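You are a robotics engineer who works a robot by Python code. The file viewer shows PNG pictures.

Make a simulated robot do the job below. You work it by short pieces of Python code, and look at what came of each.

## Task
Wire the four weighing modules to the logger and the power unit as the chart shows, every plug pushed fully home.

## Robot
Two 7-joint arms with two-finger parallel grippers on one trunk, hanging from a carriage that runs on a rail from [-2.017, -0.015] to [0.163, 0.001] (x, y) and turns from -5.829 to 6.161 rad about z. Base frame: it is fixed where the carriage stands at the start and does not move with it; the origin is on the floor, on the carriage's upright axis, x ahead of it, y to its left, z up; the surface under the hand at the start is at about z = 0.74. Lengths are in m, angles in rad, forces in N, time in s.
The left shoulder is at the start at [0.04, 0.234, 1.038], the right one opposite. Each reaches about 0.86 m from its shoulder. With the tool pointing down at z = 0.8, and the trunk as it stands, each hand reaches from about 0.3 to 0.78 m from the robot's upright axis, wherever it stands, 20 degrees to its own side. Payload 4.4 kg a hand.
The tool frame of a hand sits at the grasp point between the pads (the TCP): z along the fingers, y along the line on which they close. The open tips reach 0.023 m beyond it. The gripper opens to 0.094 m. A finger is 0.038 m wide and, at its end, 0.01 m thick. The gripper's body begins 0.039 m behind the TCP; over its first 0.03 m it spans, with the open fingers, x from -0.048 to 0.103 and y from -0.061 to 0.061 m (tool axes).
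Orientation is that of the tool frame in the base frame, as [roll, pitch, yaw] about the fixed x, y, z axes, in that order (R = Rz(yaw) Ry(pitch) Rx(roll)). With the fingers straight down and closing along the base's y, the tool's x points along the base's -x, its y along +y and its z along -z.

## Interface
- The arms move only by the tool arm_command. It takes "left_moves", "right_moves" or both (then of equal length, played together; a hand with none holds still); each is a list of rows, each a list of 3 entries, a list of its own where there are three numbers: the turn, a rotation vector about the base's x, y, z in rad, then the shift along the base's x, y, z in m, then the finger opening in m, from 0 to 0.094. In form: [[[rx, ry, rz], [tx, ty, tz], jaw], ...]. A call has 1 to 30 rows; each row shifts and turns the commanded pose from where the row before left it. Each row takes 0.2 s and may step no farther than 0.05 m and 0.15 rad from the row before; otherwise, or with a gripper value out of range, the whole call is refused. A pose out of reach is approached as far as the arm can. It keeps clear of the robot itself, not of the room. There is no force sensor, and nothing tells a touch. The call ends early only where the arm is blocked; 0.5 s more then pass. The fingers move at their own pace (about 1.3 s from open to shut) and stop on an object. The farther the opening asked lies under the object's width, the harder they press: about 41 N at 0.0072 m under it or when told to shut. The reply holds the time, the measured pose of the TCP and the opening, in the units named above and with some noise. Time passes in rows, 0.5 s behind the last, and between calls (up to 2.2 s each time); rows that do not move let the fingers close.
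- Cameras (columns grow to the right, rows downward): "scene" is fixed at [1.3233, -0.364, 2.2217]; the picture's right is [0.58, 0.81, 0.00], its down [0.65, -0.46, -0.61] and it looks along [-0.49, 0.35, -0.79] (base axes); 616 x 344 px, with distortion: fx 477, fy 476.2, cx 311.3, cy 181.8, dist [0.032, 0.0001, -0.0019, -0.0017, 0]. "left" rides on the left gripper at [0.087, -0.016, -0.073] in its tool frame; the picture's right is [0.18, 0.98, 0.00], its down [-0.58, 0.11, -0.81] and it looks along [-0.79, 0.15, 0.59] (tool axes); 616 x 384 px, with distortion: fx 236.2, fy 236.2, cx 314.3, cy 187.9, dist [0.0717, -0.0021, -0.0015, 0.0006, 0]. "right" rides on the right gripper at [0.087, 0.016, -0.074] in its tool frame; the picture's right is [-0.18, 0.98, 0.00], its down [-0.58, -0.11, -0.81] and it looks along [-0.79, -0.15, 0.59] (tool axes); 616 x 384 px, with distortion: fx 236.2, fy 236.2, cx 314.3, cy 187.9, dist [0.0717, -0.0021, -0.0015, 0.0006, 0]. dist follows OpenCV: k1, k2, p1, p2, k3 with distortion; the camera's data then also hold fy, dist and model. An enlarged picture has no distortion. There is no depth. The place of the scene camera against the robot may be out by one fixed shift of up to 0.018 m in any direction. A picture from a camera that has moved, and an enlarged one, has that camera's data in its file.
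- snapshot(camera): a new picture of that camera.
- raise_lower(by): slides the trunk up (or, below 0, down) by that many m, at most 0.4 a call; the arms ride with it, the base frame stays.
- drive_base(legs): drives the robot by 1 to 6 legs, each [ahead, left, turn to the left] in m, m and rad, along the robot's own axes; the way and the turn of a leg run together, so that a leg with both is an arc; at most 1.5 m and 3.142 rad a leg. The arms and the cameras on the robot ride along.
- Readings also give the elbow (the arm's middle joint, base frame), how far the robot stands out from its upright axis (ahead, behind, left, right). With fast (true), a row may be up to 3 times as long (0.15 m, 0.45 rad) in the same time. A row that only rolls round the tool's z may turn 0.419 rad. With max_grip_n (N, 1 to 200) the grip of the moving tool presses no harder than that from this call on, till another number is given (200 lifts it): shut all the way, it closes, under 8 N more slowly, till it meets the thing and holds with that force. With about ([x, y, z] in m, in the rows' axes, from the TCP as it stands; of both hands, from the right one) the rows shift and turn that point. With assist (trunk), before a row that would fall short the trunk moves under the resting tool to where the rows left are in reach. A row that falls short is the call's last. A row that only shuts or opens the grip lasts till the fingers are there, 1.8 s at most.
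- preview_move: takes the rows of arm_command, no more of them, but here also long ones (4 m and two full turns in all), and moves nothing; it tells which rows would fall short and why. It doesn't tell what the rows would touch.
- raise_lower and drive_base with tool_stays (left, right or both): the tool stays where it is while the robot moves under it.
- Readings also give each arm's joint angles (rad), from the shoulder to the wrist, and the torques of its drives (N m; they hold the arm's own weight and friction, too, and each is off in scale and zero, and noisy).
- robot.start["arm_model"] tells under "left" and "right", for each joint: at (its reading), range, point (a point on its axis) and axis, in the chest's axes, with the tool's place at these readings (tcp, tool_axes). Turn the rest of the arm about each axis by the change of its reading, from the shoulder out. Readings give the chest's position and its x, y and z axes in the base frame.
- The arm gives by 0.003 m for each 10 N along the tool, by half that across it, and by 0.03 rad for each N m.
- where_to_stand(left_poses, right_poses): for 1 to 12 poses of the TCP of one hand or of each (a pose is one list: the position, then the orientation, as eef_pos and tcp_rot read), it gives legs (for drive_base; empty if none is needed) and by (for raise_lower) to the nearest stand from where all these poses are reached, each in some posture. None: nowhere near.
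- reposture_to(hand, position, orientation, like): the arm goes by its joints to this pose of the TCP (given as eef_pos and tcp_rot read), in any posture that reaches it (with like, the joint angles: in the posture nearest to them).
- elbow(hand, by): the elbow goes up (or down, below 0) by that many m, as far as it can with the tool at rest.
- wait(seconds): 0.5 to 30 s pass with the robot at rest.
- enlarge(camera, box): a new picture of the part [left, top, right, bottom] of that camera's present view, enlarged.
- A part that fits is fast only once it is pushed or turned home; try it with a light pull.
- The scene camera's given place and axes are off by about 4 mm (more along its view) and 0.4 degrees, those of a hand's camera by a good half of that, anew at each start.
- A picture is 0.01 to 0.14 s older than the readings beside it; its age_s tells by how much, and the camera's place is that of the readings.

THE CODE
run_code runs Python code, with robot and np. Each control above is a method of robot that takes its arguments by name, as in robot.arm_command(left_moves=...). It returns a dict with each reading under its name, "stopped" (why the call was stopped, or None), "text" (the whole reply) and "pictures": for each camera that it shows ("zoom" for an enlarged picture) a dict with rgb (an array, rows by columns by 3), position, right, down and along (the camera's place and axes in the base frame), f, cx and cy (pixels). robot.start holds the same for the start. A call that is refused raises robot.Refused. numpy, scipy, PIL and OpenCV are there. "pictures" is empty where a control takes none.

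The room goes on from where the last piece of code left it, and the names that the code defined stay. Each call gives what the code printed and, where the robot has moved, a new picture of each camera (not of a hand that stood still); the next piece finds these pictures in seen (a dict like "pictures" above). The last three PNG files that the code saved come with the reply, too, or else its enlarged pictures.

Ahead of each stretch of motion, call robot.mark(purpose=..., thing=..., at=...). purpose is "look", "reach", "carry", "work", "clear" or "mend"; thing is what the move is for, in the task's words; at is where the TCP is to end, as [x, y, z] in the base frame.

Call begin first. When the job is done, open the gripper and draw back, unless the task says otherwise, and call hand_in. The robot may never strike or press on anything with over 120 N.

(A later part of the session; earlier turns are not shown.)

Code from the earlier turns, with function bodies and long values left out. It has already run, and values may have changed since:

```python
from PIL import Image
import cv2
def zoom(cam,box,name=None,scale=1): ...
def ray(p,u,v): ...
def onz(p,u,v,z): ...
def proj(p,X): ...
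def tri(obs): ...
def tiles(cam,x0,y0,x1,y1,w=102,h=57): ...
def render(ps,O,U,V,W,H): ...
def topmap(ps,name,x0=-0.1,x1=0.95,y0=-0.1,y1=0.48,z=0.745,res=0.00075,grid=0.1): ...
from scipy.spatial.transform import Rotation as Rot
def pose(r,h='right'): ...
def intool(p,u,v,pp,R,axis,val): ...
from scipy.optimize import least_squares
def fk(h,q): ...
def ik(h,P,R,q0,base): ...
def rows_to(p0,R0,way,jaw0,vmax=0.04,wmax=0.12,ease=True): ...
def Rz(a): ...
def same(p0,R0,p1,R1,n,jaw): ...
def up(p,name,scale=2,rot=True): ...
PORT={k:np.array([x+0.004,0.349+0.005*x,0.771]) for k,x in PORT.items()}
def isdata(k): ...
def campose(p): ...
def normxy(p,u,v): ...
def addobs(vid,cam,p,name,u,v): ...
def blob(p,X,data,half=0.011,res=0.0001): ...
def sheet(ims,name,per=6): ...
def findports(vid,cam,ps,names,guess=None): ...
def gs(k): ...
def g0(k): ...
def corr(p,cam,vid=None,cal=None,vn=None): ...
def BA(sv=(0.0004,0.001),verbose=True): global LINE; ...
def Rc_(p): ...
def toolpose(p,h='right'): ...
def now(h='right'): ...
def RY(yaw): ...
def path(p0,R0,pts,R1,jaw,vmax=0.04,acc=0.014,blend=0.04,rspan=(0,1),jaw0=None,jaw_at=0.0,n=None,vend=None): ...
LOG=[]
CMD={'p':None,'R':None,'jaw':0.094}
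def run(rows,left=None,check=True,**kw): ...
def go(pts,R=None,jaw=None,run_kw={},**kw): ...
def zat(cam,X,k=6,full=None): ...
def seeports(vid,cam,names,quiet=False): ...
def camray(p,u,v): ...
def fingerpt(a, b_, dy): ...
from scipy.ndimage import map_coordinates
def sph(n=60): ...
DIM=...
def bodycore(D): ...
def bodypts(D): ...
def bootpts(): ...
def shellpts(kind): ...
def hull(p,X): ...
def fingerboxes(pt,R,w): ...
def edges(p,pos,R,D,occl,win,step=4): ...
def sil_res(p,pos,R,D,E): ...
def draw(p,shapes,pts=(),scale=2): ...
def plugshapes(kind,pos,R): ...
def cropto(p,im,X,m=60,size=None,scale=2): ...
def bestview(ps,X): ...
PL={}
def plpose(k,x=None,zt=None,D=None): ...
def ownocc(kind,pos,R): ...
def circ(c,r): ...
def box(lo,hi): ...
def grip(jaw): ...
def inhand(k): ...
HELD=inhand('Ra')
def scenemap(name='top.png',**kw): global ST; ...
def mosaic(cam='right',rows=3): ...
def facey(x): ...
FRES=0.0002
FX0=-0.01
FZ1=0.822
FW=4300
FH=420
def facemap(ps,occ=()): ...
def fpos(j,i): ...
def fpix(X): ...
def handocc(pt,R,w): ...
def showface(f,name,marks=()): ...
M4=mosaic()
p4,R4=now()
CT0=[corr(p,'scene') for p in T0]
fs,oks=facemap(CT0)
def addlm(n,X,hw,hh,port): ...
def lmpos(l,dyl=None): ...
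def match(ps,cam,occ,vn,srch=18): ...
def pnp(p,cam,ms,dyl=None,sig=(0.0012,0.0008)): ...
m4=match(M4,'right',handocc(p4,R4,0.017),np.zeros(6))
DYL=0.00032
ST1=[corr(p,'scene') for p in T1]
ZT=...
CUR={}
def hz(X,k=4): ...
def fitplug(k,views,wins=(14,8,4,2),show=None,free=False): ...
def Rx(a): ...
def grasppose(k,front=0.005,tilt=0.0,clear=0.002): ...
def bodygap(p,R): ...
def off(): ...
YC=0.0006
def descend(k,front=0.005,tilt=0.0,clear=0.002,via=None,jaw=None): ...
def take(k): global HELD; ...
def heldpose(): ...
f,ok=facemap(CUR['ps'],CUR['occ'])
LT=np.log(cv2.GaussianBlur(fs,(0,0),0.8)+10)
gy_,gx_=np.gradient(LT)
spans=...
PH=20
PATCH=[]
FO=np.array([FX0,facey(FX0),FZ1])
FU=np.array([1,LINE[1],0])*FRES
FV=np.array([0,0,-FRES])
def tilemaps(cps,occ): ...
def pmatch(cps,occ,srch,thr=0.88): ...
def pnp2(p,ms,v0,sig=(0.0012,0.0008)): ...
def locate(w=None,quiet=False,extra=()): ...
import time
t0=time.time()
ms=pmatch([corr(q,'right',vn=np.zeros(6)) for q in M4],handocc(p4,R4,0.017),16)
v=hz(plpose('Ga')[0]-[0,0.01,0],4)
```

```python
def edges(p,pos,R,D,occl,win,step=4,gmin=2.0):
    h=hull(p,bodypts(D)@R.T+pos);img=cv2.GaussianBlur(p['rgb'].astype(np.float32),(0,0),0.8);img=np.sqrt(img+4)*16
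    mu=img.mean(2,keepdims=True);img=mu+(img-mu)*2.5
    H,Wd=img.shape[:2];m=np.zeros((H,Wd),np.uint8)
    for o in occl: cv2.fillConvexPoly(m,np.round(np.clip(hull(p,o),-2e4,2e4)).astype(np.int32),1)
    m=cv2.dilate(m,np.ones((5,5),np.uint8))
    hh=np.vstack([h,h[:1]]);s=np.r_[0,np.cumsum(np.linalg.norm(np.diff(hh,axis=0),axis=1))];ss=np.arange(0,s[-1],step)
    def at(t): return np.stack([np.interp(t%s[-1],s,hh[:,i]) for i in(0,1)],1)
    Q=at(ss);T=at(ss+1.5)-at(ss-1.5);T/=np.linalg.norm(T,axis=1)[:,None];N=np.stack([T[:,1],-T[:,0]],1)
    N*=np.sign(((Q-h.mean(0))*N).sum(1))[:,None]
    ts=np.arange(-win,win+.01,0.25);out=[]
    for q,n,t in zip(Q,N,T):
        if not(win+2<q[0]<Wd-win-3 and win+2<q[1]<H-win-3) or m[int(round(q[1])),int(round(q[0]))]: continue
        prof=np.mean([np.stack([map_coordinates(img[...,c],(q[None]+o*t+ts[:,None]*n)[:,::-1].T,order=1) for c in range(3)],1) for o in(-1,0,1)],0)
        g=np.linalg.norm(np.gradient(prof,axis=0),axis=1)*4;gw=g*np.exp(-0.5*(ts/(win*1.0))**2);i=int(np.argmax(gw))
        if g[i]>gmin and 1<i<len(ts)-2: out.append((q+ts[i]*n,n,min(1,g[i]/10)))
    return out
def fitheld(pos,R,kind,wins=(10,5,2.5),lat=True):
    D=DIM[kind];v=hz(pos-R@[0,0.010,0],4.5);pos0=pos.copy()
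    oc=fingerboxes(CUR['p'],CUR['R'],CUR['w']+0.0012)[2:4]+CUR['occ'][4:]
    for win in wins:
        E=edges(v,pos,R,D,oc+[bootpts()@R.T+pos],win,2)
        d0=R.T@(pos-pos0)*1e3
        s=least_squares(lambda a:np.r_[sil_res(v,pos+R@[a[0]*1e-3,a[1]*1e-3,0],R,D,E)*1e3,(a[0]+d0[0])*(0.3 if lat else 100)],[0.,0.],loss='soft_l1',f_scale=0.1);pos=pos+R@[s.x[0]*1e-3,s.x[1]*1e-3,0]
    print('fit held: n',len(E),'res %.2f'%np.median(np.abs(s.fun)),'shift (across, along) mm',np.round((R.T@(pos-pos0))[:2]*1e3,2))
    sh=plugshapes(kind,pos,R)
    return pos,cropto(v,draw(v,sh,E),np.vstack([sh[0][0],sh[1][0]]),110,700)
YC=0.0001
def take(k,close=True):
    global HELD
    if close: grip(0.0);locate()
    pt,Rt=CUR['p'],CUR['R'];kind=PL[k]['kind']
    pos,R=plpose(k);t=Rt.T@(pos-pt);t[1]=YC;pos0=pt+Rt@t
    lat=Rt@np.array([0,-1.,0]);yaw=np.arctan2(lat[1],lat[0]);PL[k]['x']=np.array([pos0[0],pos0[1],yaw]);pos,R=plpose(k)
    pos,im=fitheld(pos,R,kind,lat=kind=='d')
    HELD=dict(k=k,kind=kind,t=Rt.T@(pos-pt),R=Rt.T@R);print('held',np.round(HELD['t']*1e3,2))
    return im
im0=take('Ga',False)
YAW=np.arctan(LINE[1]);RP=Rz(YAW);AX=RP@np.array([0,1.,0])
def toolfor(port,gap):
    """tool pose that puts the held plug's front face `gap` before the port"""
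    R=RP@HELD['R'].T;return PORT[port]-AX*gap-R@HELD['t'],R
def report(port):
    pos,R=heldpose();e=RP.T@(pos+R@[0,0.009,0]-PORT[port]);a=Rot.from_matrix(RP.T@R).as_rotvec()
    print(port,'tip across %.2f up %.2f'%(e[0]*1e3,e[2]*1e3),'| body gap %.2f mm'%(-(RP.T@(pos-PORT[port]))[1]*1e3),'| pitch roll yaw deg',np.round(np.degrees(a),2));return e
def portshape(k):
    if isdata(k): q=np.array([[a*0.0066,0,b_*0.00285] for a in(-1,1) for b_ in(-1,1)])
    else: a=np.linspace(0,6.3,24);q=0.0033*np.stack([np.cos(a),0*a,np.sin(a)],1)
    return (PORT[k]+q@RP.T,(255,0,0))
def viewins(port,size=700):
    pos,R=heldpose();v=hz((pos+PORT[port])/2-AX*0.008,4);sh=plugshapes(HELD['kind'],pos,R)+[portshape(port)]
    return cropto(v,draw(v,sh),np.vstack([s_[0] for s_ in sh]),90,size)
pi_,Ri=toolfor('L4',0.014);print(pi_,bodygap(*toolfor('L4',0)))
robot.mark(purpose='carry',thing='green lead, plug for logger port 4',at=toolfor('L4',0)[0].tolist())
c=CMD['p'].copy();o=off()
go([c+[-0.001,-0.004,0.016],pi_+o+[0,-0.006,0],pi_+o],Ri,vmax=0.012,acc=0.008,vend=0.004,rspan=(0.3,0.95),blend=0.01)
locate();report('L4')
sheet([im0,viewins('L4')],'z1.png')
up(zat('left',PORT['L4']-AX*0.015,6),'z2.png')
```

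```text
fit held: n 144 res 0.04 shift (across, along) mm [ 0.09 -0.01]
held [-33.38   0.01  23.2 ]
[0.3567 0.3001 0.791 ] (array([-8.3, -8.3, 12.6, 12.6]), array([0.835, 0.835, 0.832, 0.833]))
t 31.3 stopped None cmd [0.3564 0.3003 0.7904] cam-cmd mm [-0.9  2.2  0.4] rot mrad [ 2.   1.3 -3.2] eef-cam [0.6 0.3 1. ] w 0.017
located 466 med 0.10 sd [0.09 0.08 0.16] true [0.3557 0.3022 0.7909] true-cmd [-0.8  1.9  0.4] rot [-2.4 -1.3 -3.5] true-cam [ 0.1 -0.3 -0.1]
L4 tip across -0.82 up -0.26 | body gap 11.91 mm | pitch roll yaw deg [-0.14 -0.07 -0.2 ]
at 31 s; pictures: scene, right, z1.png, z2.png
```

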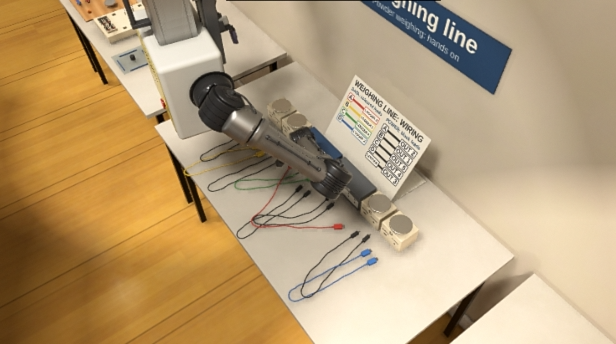

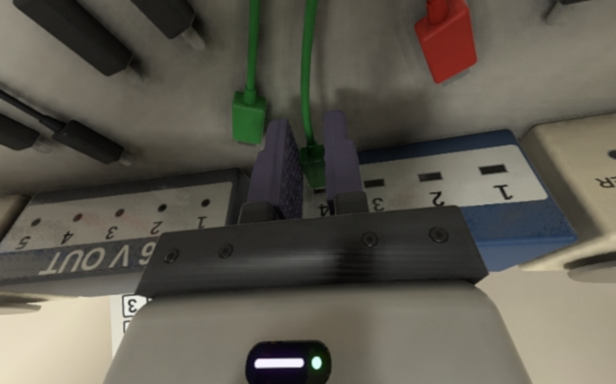

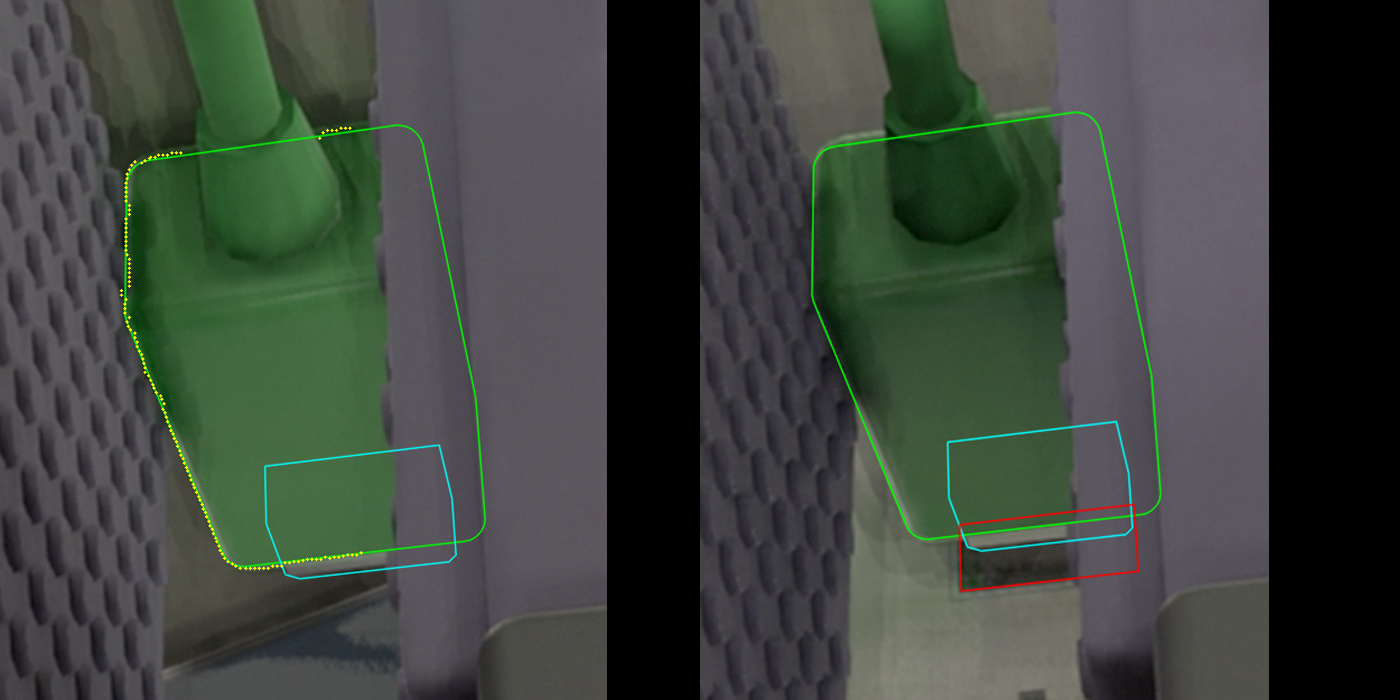

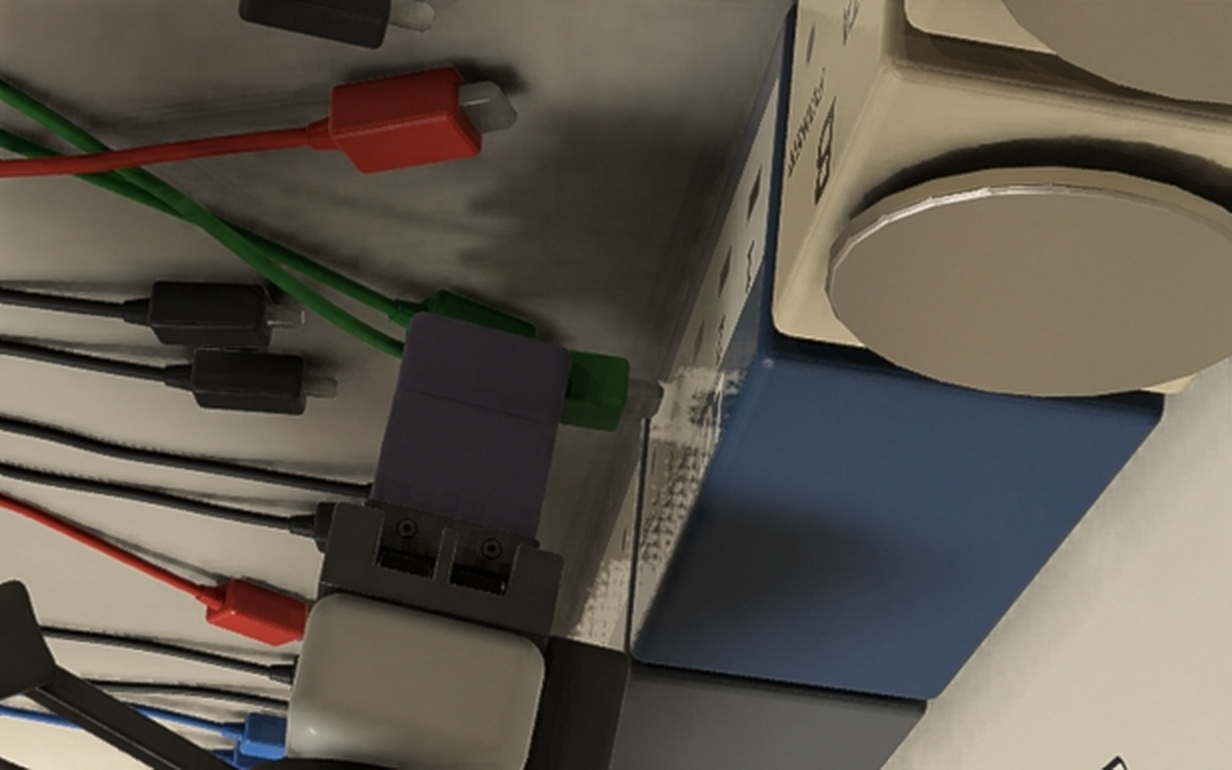

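```python
def guess(k,view,u,v,yaw=None):
    """set a plug's place from a pixel at the middle of its top face"""
    X=onz(view,u,v,ZT+0.0122);a=PL[k]['x'][2] if yaw is None else np.radians(yaw)
    PL[k]['x']=np.array([X[0]-0.0147*np.sin(a),X[1]+0.0147*np.cos(a),a])
full=corr(robot.snapshot(camera='right')['pictures']['right'],'right',vn=CUR['vn'])
guess('Ra',full,449,48,18);guess('K3a',full,97,143,8)
ims=[]
for k in('Ra','Gb','K2a','K2b','K3a'):
    v=hz(plpose(k)[0]-[0,.012,0],3);ims+=fitplug(k,[(v,CUR['occ'])],wins=(20,10,5,2))
sheet(ims,'z1.png',3)
```

```text
Ra [0.2826 0.2899] yaw 20.8 n [98] med res 0.03 
Gb [0.4012 0.3133] yaw -27.5 n [115] med res 0.07 
Traceback (most recent call last):
  File "code34", line 10, in <module>
    v=hz(plpose(k)[0]-[0,.012,0],3);ims+=fitplug(k,[(v,CUR['occ'])],wins=(20,10,5,2))
                                         ~~~~~~~^^^^^^^^^^^^^^^^^^^^^^^^^^^^^^^^^^^^^
  File "code28", line 34, in fitplug
    EE=[edges(p,pos,R,D,oc+ownocc(kind,pos,R),win if p['f']<2000 else max(2,win*0.6),3) for p,oc in views]
                                                     ~^^^^^
TypeError: 'NoneType' object is not subscriptable
at 31 s; pictures: 270_zoom.png, 272_zoom.png
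```

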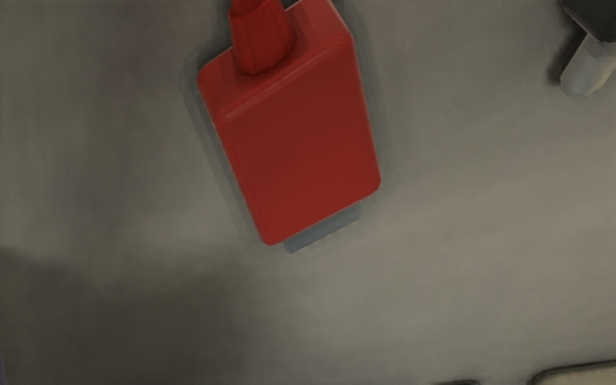

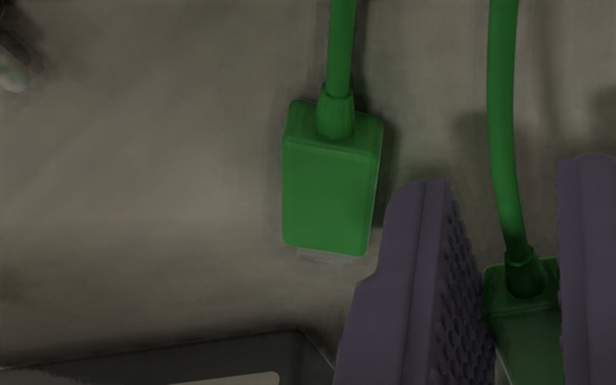

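```python
def sz(X): 
    p=zat('scene',X,6);return corr(p,'scene')
ims=[]
for k in('K0a','K0b','Ya','Yb','K1a','K1b'): ims+=fitplug(k,[(bestview(ST1,plpose(k)[0]),[])],wins=(8,5,3))
for k in('K2a','K2b'): ims+=fitplug(k,[(sz(plpose(k)[0]),[])],wins=(8,5,3))
LK=['K0a','K0b','Ya','Yb','K1a','K1b','Ra','K2a','K2b']
def calleft(keys,v0=None):
    LV={k:zat('left',plpose(k)[0]-[0,0.015,0],6) for k in keys};LV={k:v for k,v in LV.items() if v is not None}
    vn=np.zeros(6) if v0 is None else v0
    for win in(12,6,3,2):
        EE={k:edges(corr(p,'left',vn=vn),*plpose(k),DIM[PL[k]['kind']],ownocc(PL[k]['kind'],*plpose(k)),win,3) for k,p in LV.items()}
        s=least_squares(lambda v:np.r_[np.concatenate([sil_res(corr(p,'left',vn=v),*plpose(k),DIM[PL[k]['kind']],EE[k]) for k,p in LV.items()])*1e3,v*100],vn,loss='soft_l1',f_scale=0.15,x_scale=0.001);vn=s.x
    print('left vn',np.round(vn*1e3,1),'med %.2f'%np.median(np.abs(s.fun)),{k:len(E) for k,E in EE.items()})
    return corr(list(LV.values())[0],'left',vn=vn)
LCAM=calleft(LK)
def lz_(X,k=6):
    p=zat('left',X,k);q=dict(p)
    for n in('position','right','down','along'): q[n]=LCAM[n]
    return q
v=lz_(PORT['L4']-AX*0.03)
sh=plugshapes('d',*heldpose())+[portshape(k) for k in('L1','L2','L3','L4','Bp')]+[(b_,(255,0,255)) for b_ in fingerboxes(CUR['p'],CUR['R'],CUR['w'])[2:3]]
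for k in('Ra','K2a','K2b'): sh+=plugshapes(PL[k]['kind'],*plpose(k))
im=draw(v,sh,scale=4);Image.fromarray(im[250:1150,400:1800]).save('z2.png')
sheet([cv2.resize(i,(250,250)) for i in ims],'z1.png',4)
```

```text
K0a [0.0146 0.3177] yaw 7.3 n [30] med res 0.16 
K0b [0.0565 0.3173] yaw 0.2 n [31] med res 0.03 
Ya [0.1288 0.2244] yaw -27.0 n [36] med res 0.01 
Yb [0.169  0.2218] yaw -12.0 n [35] med res 0.01 
K1a [0.2073 0.2734] yaw -5.0 n [32] med res 0.01 
K1b [0.2468 0.2697] yaw -4.4 n [34] med res 0.05 
K2a [0.3987 0.2477] yaw 16.9 n [32] med res 0.03 
K2b [0.4375 0.2583] yaw 14.3 n [32] med res 0.26 
left vn [-1.5 -1.5  2.8  2.6  2.9 -2.1] med 0.08 {'K0a': 55, 'K0b': 92, 'Ya': 85, 'Yb': 76, 'K1a': 66, 'K1b': 61, 'Ra': 44, 'K2a': 44, 'K2b': 42}
at 31 s; pictures: z2.png, z1.png
```

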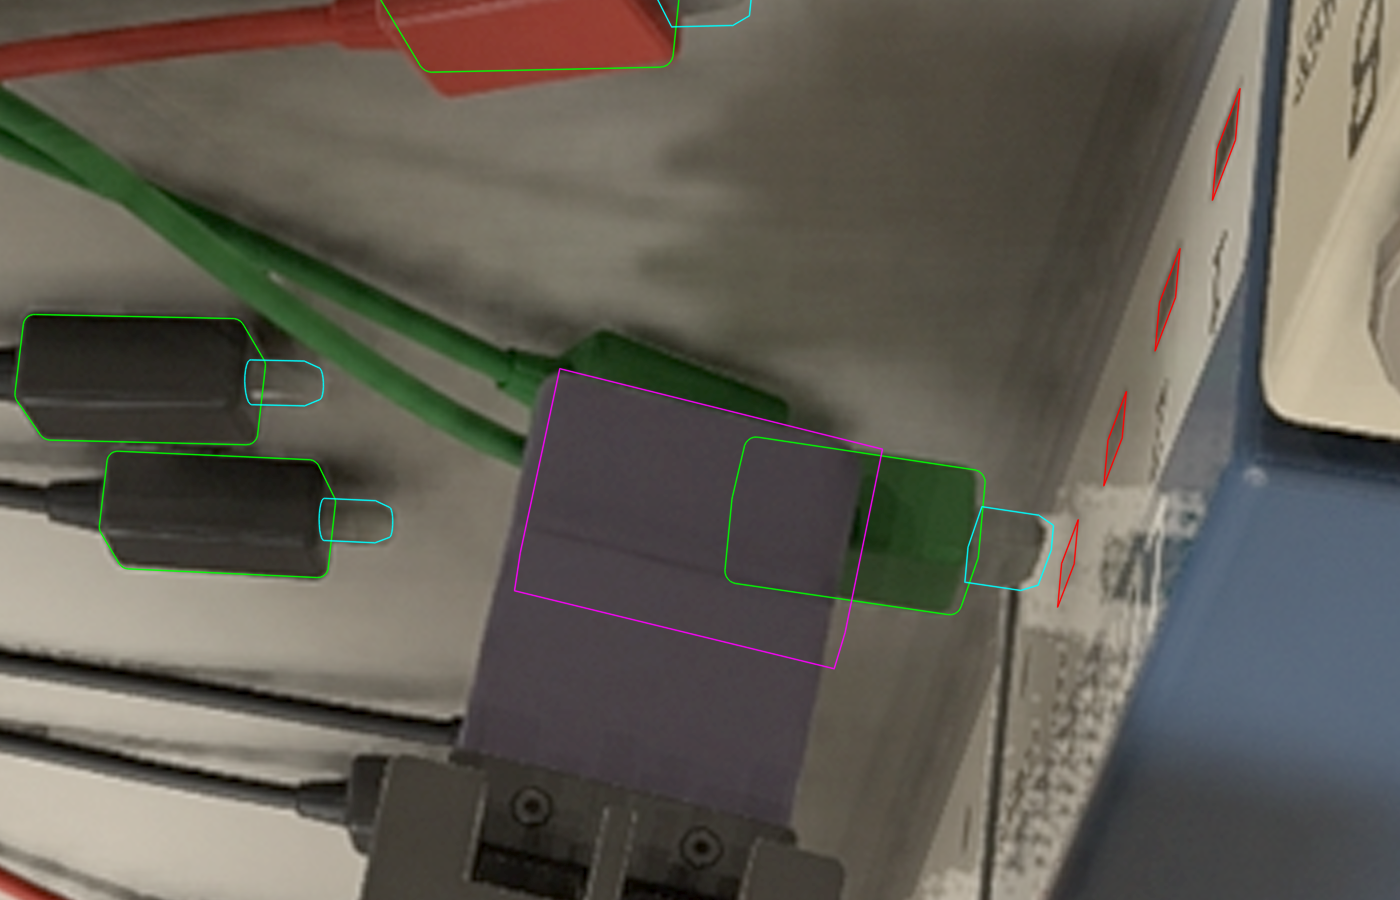

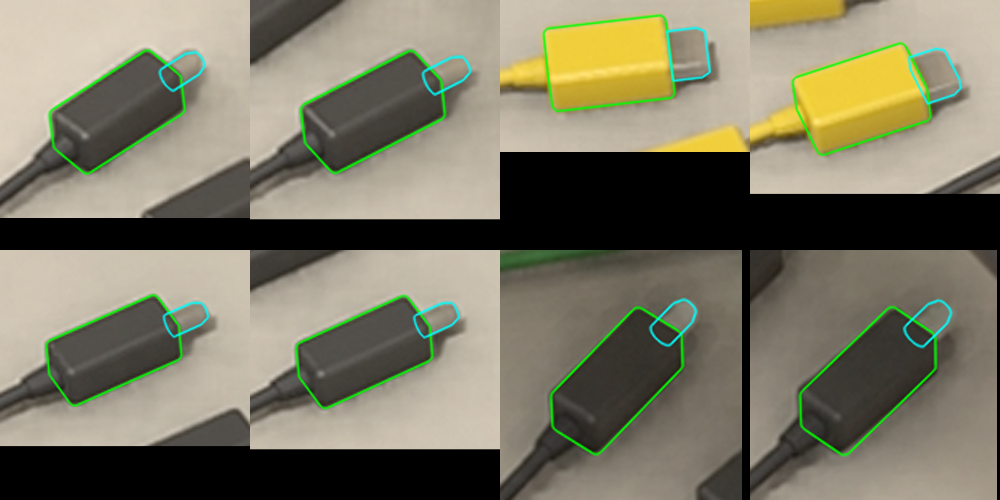

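```python
def delta(port,gap):
    pos,R=heldpose();dR=RP@R.T
    pt,Rt=toolfor(port,gap);return pt-CUR['p'],dR
def lin(d,dR,n,jaw=0.0):
    rv=Rot.from_matrix(dR).as_rotvec();return [[(rv/n).tolist(),(np.array(d)/n).tolist(),jaw] for _ in range(n)]
robot.mark(purpose='work',thing='green plug into logger port 4',at=toolfor('L4',0)[0].tolist())
d,dR=delta('L4',0.0102)
run(lin(d,dR,1),check=False);locate();report('L4');print(LOG[-1][4]['right_joint torques'])
```

```text
t 31.9 stopped None cmd [0.3574 0.302  0.7906] cam-cmd mm [-0.2  0.5  0.7] rot mrad [ 0.4 -0.5  1.3] eef-cam [-1.3  0.4  1.9] w 0.017
located 462 med 0.10 sd [0.09 0.08 0.16] true [0.3576 0.3029 0.791 ] true-cmd [0.1 1.  0.4] rot [-4.5 -2.3  1.5] true-cam [ 0.4  0.5 -0.3]
L4 tip across 0.70 up -0.15 | body gap 11.17 mm | pitch roll yaw deg [-0.12 -0.06  0.29]
[17.67, 3.28, 7.07, 4.99, 0.01, 0.21, -0.13]
at 32 s; pictures: scene, 309_zoom.png, 310_zoom.png, 311_zoom.png
```

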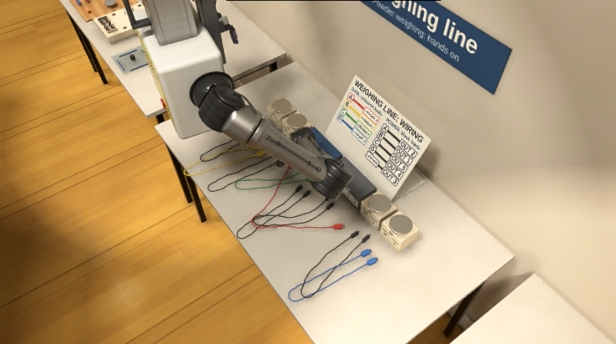

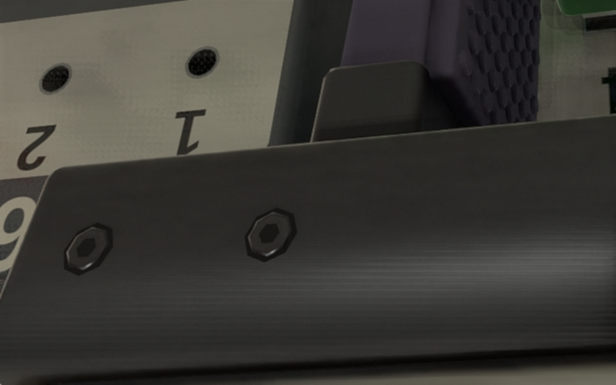

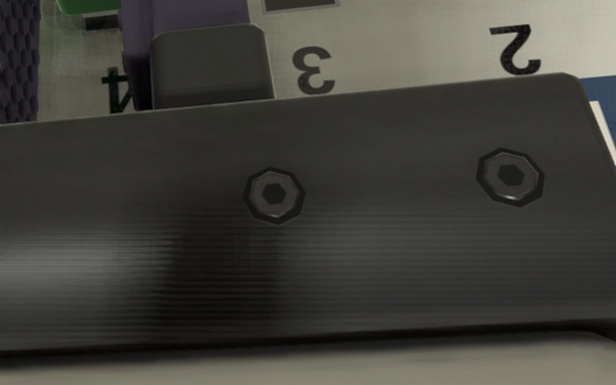

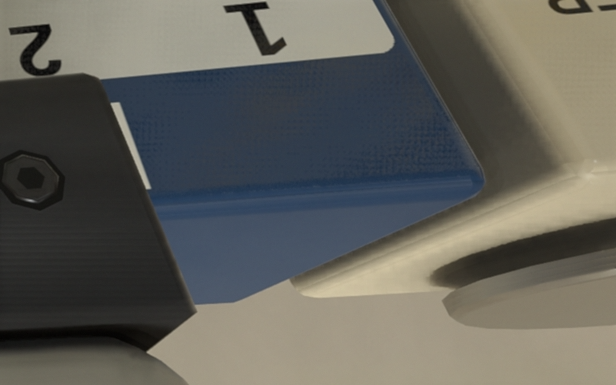

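```python
for e in LOG[-6:]: print(e[0],e[4]['right_joint angles'],e[4]['right_joint torques'],e[4]['right_eef_pos'])
BASE=(0.157,1.3985,1.288)
def jac(q):
    Rb=Rz(BASE[1]);p0,R0,_=fk('right',q);J=np.zeros((6,7))
    for i in range(7):
        dq=np.array(q,float);dq[i]+=1e-5;p,R,_=fk('right',dq);J[:3,i]=Rb@(p-p0)/1e-5;J[3:,i]=Rb@Rot.from_matrix(R@R0.T).as_rotvec()/1e-5
    return J
q=np.array(LOG[-1][4]['right_joint angles']);J=jac(q);print(np.round(J,2))
Jp=np.linalg.pinv(J);print('dq per mm x',np.round(Jp[:,0],2));print('dq per mm y',np.round(Jp[:,1],2));print('dq per mm z',np.round(Jp[:,2],2))
```

```text
[0.2854 0.2718 0.7644] [0.831, 0.485, -1.852, 1.88, 0.709, -1.267, 1.363] [16.17, 0.14, 6.52, 4.86, 0.05, 0.13, -0.16] [0.2845, 0.2727, 0.7657]
[0.3461 0.2914 0.8005] [0.798, 0.656, -1.709, 2.004, 0.634, -1.349, 1.812] [16.42, 3.25, 7.16, 4.3, 0.09, 0.16, -0.21] [0.3446, 0.2931, 0.8037]
[0.3503 0.2992 0.7638] [0.756, 0.632, -1.712, 1.883, 0.607, -1.267, 1.768] [15.09, 2.92, 6.73, 5.07, -0.15, 0.22, -0.24] [0.3504, 0.3012, 0.7647]
[0.3503 0.2992 0.7638] [0.756, 0.63, -1.712, 1.881, 0.607, -1.267, 1.768] [15.8, 3.36, 6.18, 4.25, -0.01, 0.17, -0.14] [0.35, 0.3015, 0.7647]
[0.3564 0.3003 0.7904] [0.883, 0.67, -1.819, 1.963, 0.66, -1.203, 1.375] [16.32, 2.88, 7.08, 4.99, -0.09, 0.23, -0.13] [0.3561, 0.3028, 0.7919]
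[0.3574 0.302  0.7906] [0.885, 0.674, -1.819, 1.962, 0.661, -1.197, 1.363] [17.67, 3.28, 7.07, 4.99, 0.01, 0.21, -0.13] [0.3559, 0.3029, 0.7932]
[[ 0.09  0.55 -0.09 -0.29 -0.03 -0.16 -0.  ]
 [ 0.49 -0.02  0.38 -0.21 -0.15  0.03  0.  ]
 [ 0.29 -0.06  0.24  0.21 -0.02  0.    0.  ]
 [ 0.99 -0.11  0.72 -0.06 -0.91  0.2  -0.  ]
 [-0.17 -0.62  0.49  0.75  0.22  0.98  0.1 ]
 [ 0.   -0.77 -0.49  0.65 -0.34  0.1  -0.99]]
dq per mm x [ 0.41  2.37 -0.22  0.31  0.3   1.54 -1.48]
dq per mm y [ 1.09 -0.99  0.64 -2.39  2.14  0.79 -1.77]
dq per mm z [ 1.3   0.88  0.46  2.79  1.06 -1.88  0.37]
at 32 s; pictures: none, as the robot has not moved
```

```python
def torq(): return np.array(LOG[-1][4]['right_joint torques'])
tq0=torq()
d=AX*(0.01117+0.0025)+RP@np.array([-0.0004,0,0.00015])
run(lin(d,np.eye(3),5),check=False);locate();report('L4');print(torq()-tq0)
pos,im=fitheld(*heldpose(),'d')
sheet([im,viewins('L4')],'z1.png')
v=lz_(PORT['L4']-AX*0.03)
im=draw(v,plugshapes('d',*heldpose())+[portshape(k) for k in('L1','L2','L3','L4','Bp')],scale=4);Image.fromarray(im[250:1150,600:1800]).save('z2.png')
```

```text
t 33.2 stopped None cmd [0.3569 0.3156 0.7907] cam-cmd mm [-0.7 -4.3  1.1] rot mrad [-9.6 -2.3 -1. ] eef-cam [-1.1 -0.1  0.7] w 0.017
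located 481 med 0.09 sd [0.07 0.07 0.13] true [0.3568 0.3103 0.791 ] true-cmd [-0.1 -5.4  0.2] rot [-11.   -4.1   0.5] true-cam [ 0.6 -1.  -0.9]
L4 tip across 0.06 up -0.43 | body gap 3.97 mm | pitch roll yaw deg [-0.49 -0.16  0.23]
[ 4.37 -0.72  4.04 -4.03 -1.42  0.7   0.  ]
fit held: n 142 res 0.06 shift (across, along) mm [-0.21 -0.04]
at 33 s; pictures: scene, right, z1.png, z2.png
```

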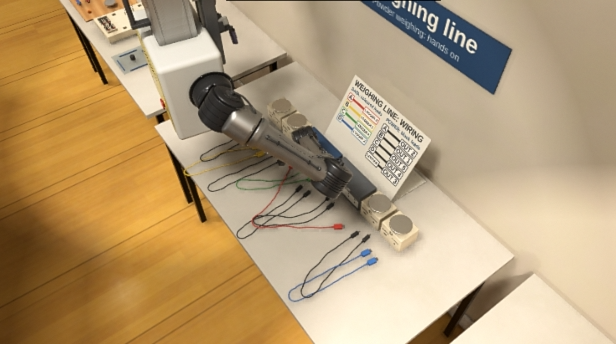

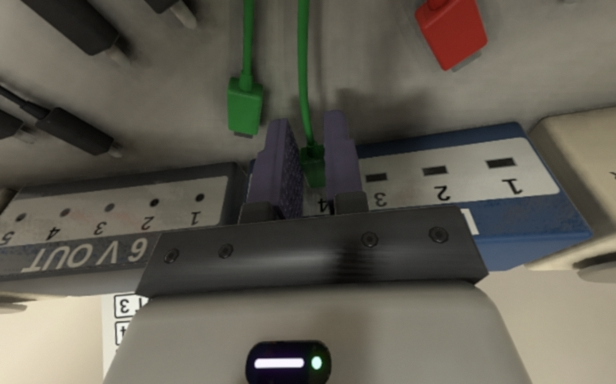

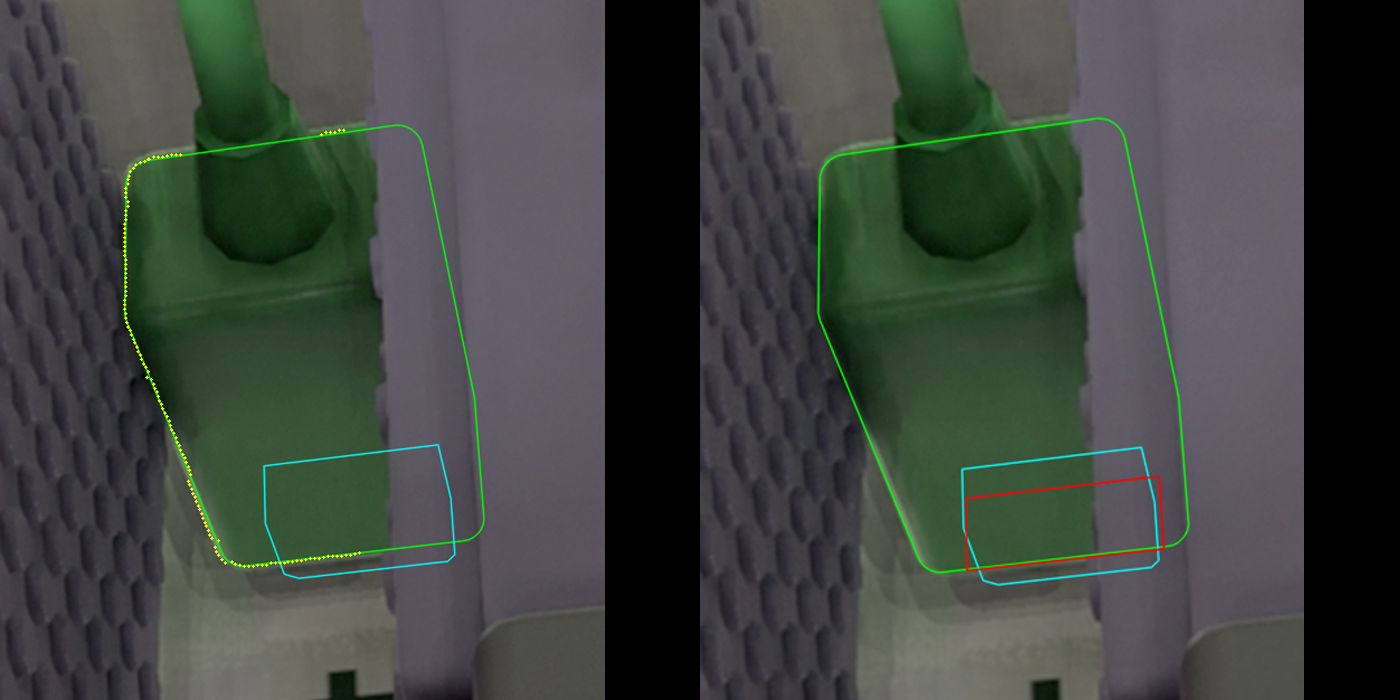

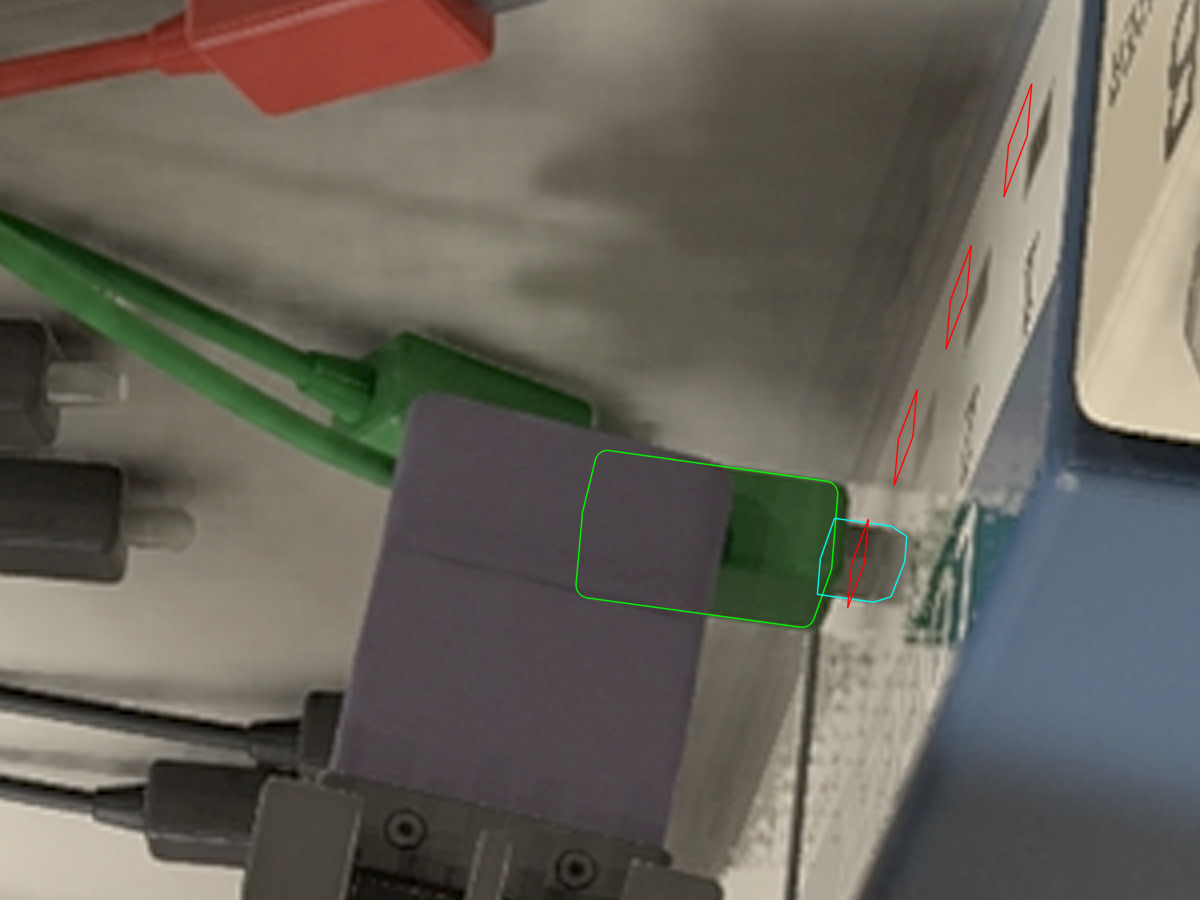

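```python
def force(tq0):
    q=np.array(LOG[-1][4]['right_joint angles']);J=jac(q);pos=heldpose()[0]-CUR['p'] if HELD else np.zeros(3)
    Jv=J[:3]+np.cross(J[3:].T,pos).T;w=np.array([1,1,1,1,5,5,5.]);F=np.linalg.lstsq((Jv*w).T,(torq()-tq0)*w,rcond=None)[0];print('force on plug N',np.round(F,1));return F
force(tq0)
run(lin(AX*0.007,Rx(0.006),3),check=False);locate();report('L4');force(tq0)
pos,im=fitheld(*heldpose(),'d')
sheet([im],'z1.png')
up(zat('left',PORT['L4']-AX*0.015,6),'z2.png')
```

```text
force on plug N [-1.5 11.7 -5.7]
t 34.1 stopped None cmd [0.3569 0.3226 0.7907] cam-cmd mm [-1.  -8.2  1.1] rot mrad [-11.6   1.5   0.7] eef-cam [ 0.1  0.7 -0.6] w 0.017
located 496 med 0.09 sd [0.07 0.07 0.13] true [0.3569 0.3151 0.7908] true-cmd [-0.  -7.5  0.1] rot [-14.1  -1.5   1.3] true-cam [ 0.9  0.6 -1. ]
L4 tip across 0.09 up -0.43 | body gap -0.92 mm | pitch roll yaw deg [-0.33 -0.01  0.27]
force on plug N [-0.8 13.4 -4.5]
fit held: n 143 res 0.12 shift (across, along) mm [-0.09 -0.01]
at 34 s; pictures: scene, right, z1.png, z2.png
```

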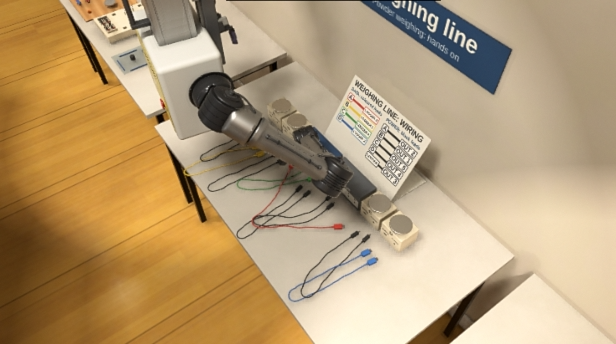

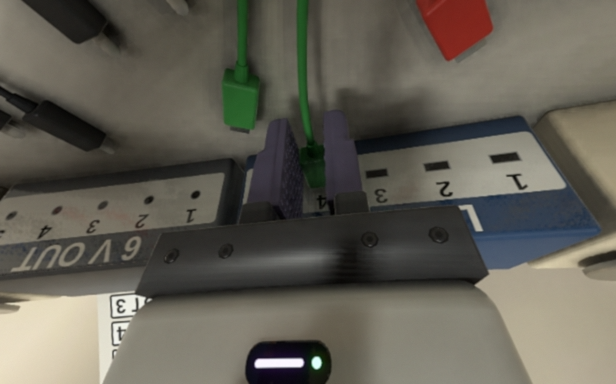

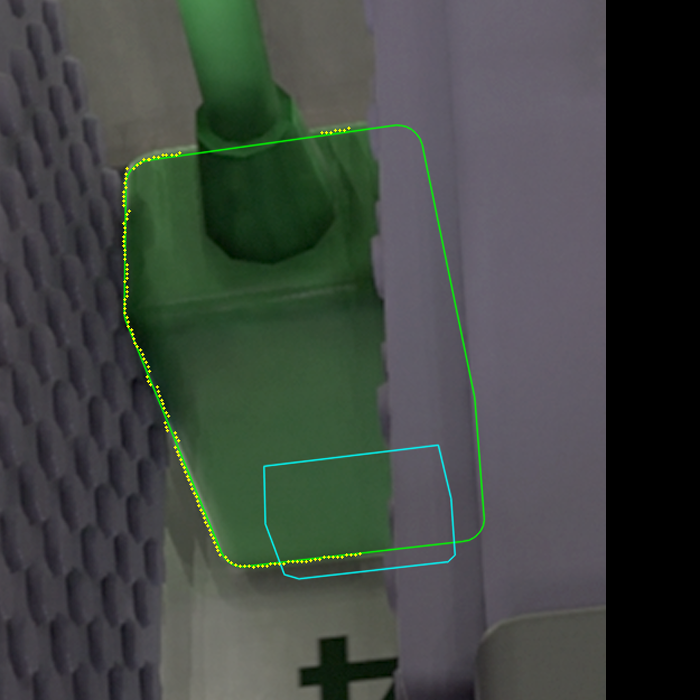

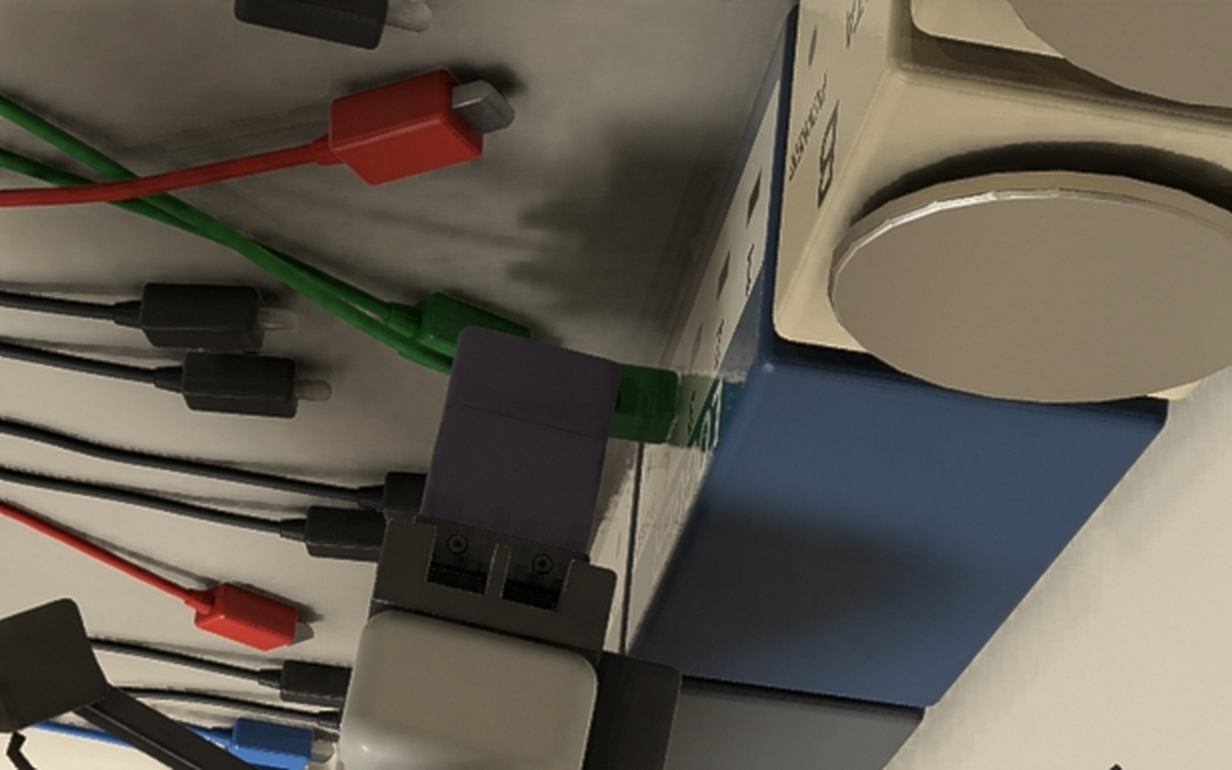

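```python
run(lin(AX*0.0035,np.eye(3),1),check=False);locate();report('L4');force(tq0)
run(lin(-AX*0.0145,Rx(-0.006),3),check=False);locate();report('L4');force(tq0)
pos,im=fitheld(*heldpose(),'d')
sheet([im],'z1.png')
up(zat('left',PORT['L4']-AX*0.015,6),'z2.png')
```

```text
t 34.7 stopped None cmd [0.3569 0.3261 0.7907] cam-cmd mm [ -0.3 -11.1   0.6] rot mrad [-19.    2.3  -0.2] eef-cam [-0.6  0.3  0.2] w 0.017
located 495 med 0.09 sd [0.07 0.07 0.12] true [0.3569 0.3152 0.7911] true-cmd [ -0.  -10.9   0.3] rot [-20.8  -1.6   0.9] true-cam [ 0.3  0.2 -0.3]
L4 tip across 0.09 up -0.50 | body gap -0.93 mm | pitch roll yaw deg [-0.71 -0.01  0.26]
force on plug N [-1.5 19.9 -3.6]
t 35.5 stopped None cmd [0.357  0.3116 0.7907] cam-cmd mm [-1.   2.7 -0.4] rot mrad [ 2.8  0.8 -1.2] eef-cam [-0.2  0.7  0.6] w 0.017
located 494 med 0.09 sd [0.07 0.07 0.13] true [0.3568 0.3149 0.7906] true-cmd [-0.2  3.3 -0.1] rot [ 0.1 -2.8 -0.9] true-cam [0.8 0.6 0.2]
L4 tip across 0.10 up -0.32 | body gap -0.90 mm | pitch roll yaw deg [ 0.14 -0.09  0.15]
force on plug N [-1.9 -3.   0.5]
fit held: n 141 res 0.11 shift (across, along) mm [-0.06  0.06]
at 36 s; pictures: scene, left, z1.png, z2.png
```

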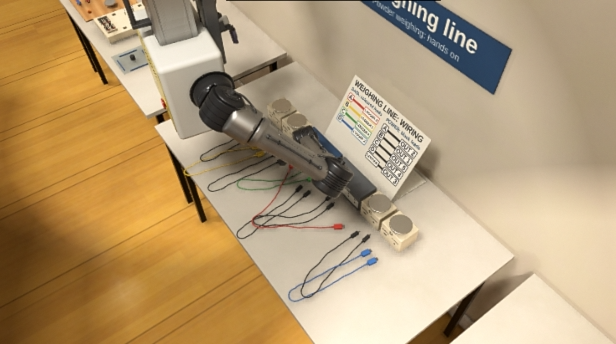

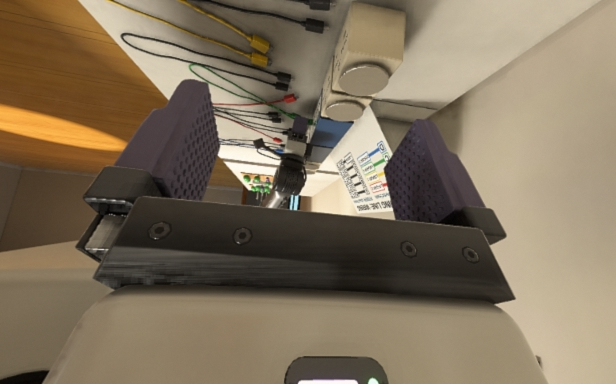

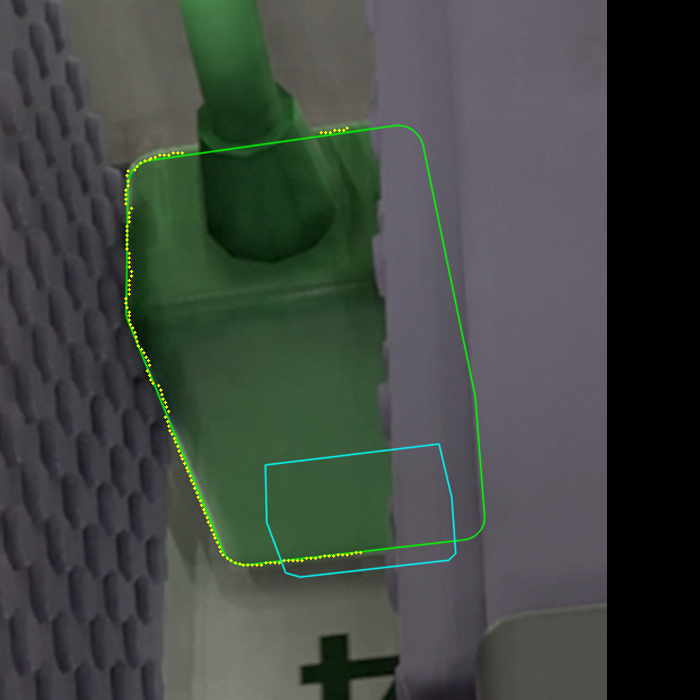

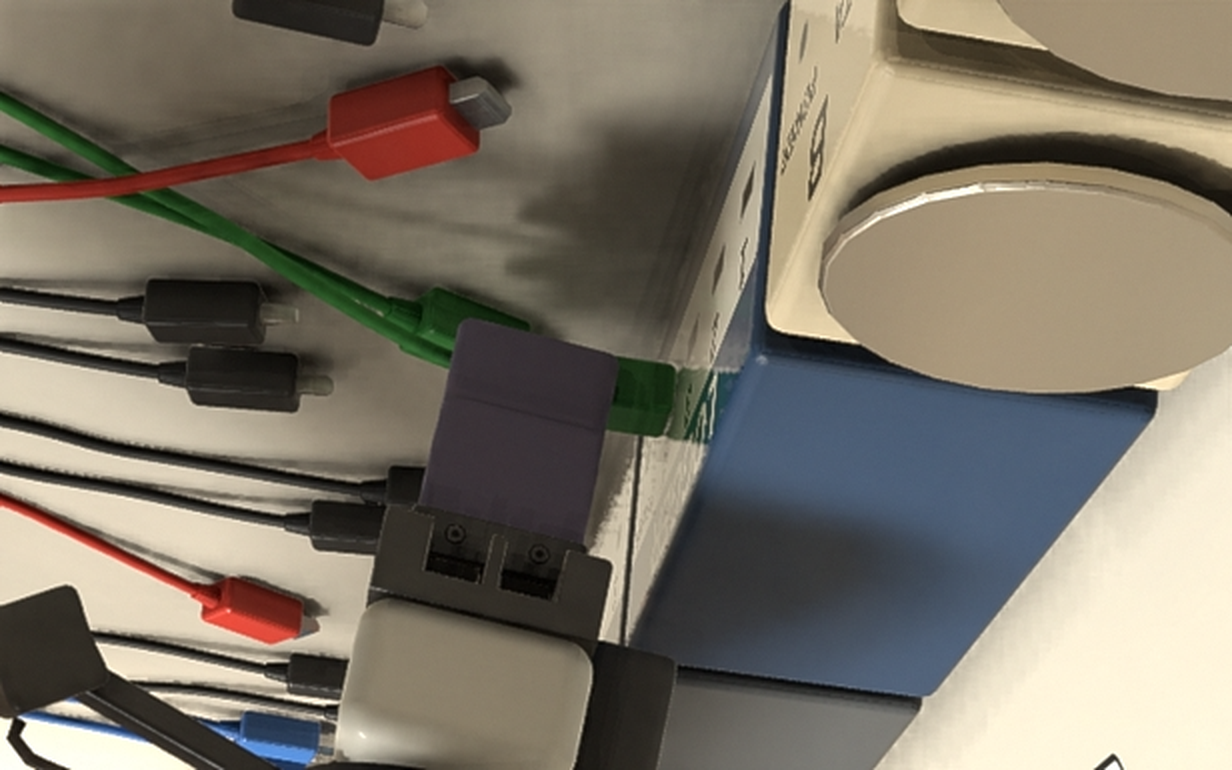

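```python
DONE={'L4':'Ga'}
def sguess(k,x,y,yaw):
    a=np.radians(yaw);PL[k]['x']=np.array([x-0.0147*np.sin(a),y+0.0147*np.cos(a),a])
def sfit(k,**kw): return fitplug(k,[(sz(plpose(k)[0]-[0,0.012,0]),[])],wins=(14,9,5,3),**kw)
sguess('Rb',0.627,0.25,-32);ims=sfit('Rb')
def hoverpose(k,h=0.038,back=0.008,**kw):
    g,Rg=grasppose(k,**kw);a=PL[k]['x'][2];return g+[back*np.sin(a),-back*np.cos(a),h],Rg
OPEN={'d':0.028,'p':0.024}
def release_to(k,name,via=(),zt=0.835,**kw):
    c=CMD['p'].copy();w=OPEN[HELD['kind']]-0.002
    robot.mark(purpose='clear',thing='plug that is home',at=(c+[0,-0.008,0.035]).tolist())
    grip(w)
    hp,Rg=hoverpose(k,**kw)
    robot.mark(purpose='reach',thing=name,at=grasppose(k,**kw)[0].tolist())
    a=c+[0,-0.008,0];a[2]=zt;b_=hp.copy();b_[2]=zt
    pts=[a]+[np.array(v) for v in via]+([b_] if np.linalg.norm(b_-a)>0.07 else [])+[hp]
    Lt=sum(np.linalg.norm(u-v) for u,v in zip([c]+pts[:-1],pts))
    go(pts,Rg,OPEN[PL[k]['kind']],jaw0=w,jaw_at=min(0.5,0.04/Lt),rspan=(min(0.4,0.03/Lt),0.95),blend=0.03)
    locate()
    return fitplug(k,[(hz(plpose(k)[0]-Rz(PL[k]['x'][2])@[0,.012,0]),CUR['occ'])])
ims+=release_to('Rb','red lead, right plug')
sheet(ims,'z1.png')
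up(zat('left',[0.3,0.30,0.77],4),'z2.png')
scenemap();
```

```text
Rb [0.6352 0.2611] yaw -32.4 n [40] med res 0.01 
t 36.4 stopped None cmd [0.357  0.3116 0.7907] cam-cmd mm [-1.6  0.   1.9] rot mrad [ 2.4 -0.5 -1.7] eef-cam [0.1 1.4 0.6] w 0.0256
t 39.1 stopped None cmd [0.618  0.2341 0.8016] cam-cmd mm [0.  1.  0.9] rot mrad [ 1.9  1.2 -0.8] eef-cam [-1.4  1.   0.9] w 0.0276
located 177 med 0.08 sd [0.3 0.3 0.3] true [0.6181 0.2344 0.8025] true-cmd [0.1 0.3 1. ] rot [-0.7  3.5 -1.8] true-cam [ 0.1 -0.6  0.1]
Rb [0.6354 0.2609] yaw -33.3 n [137] med res 0.03
at 39 s; pictures: scene, right, z1.png, z2.png, top.png
```

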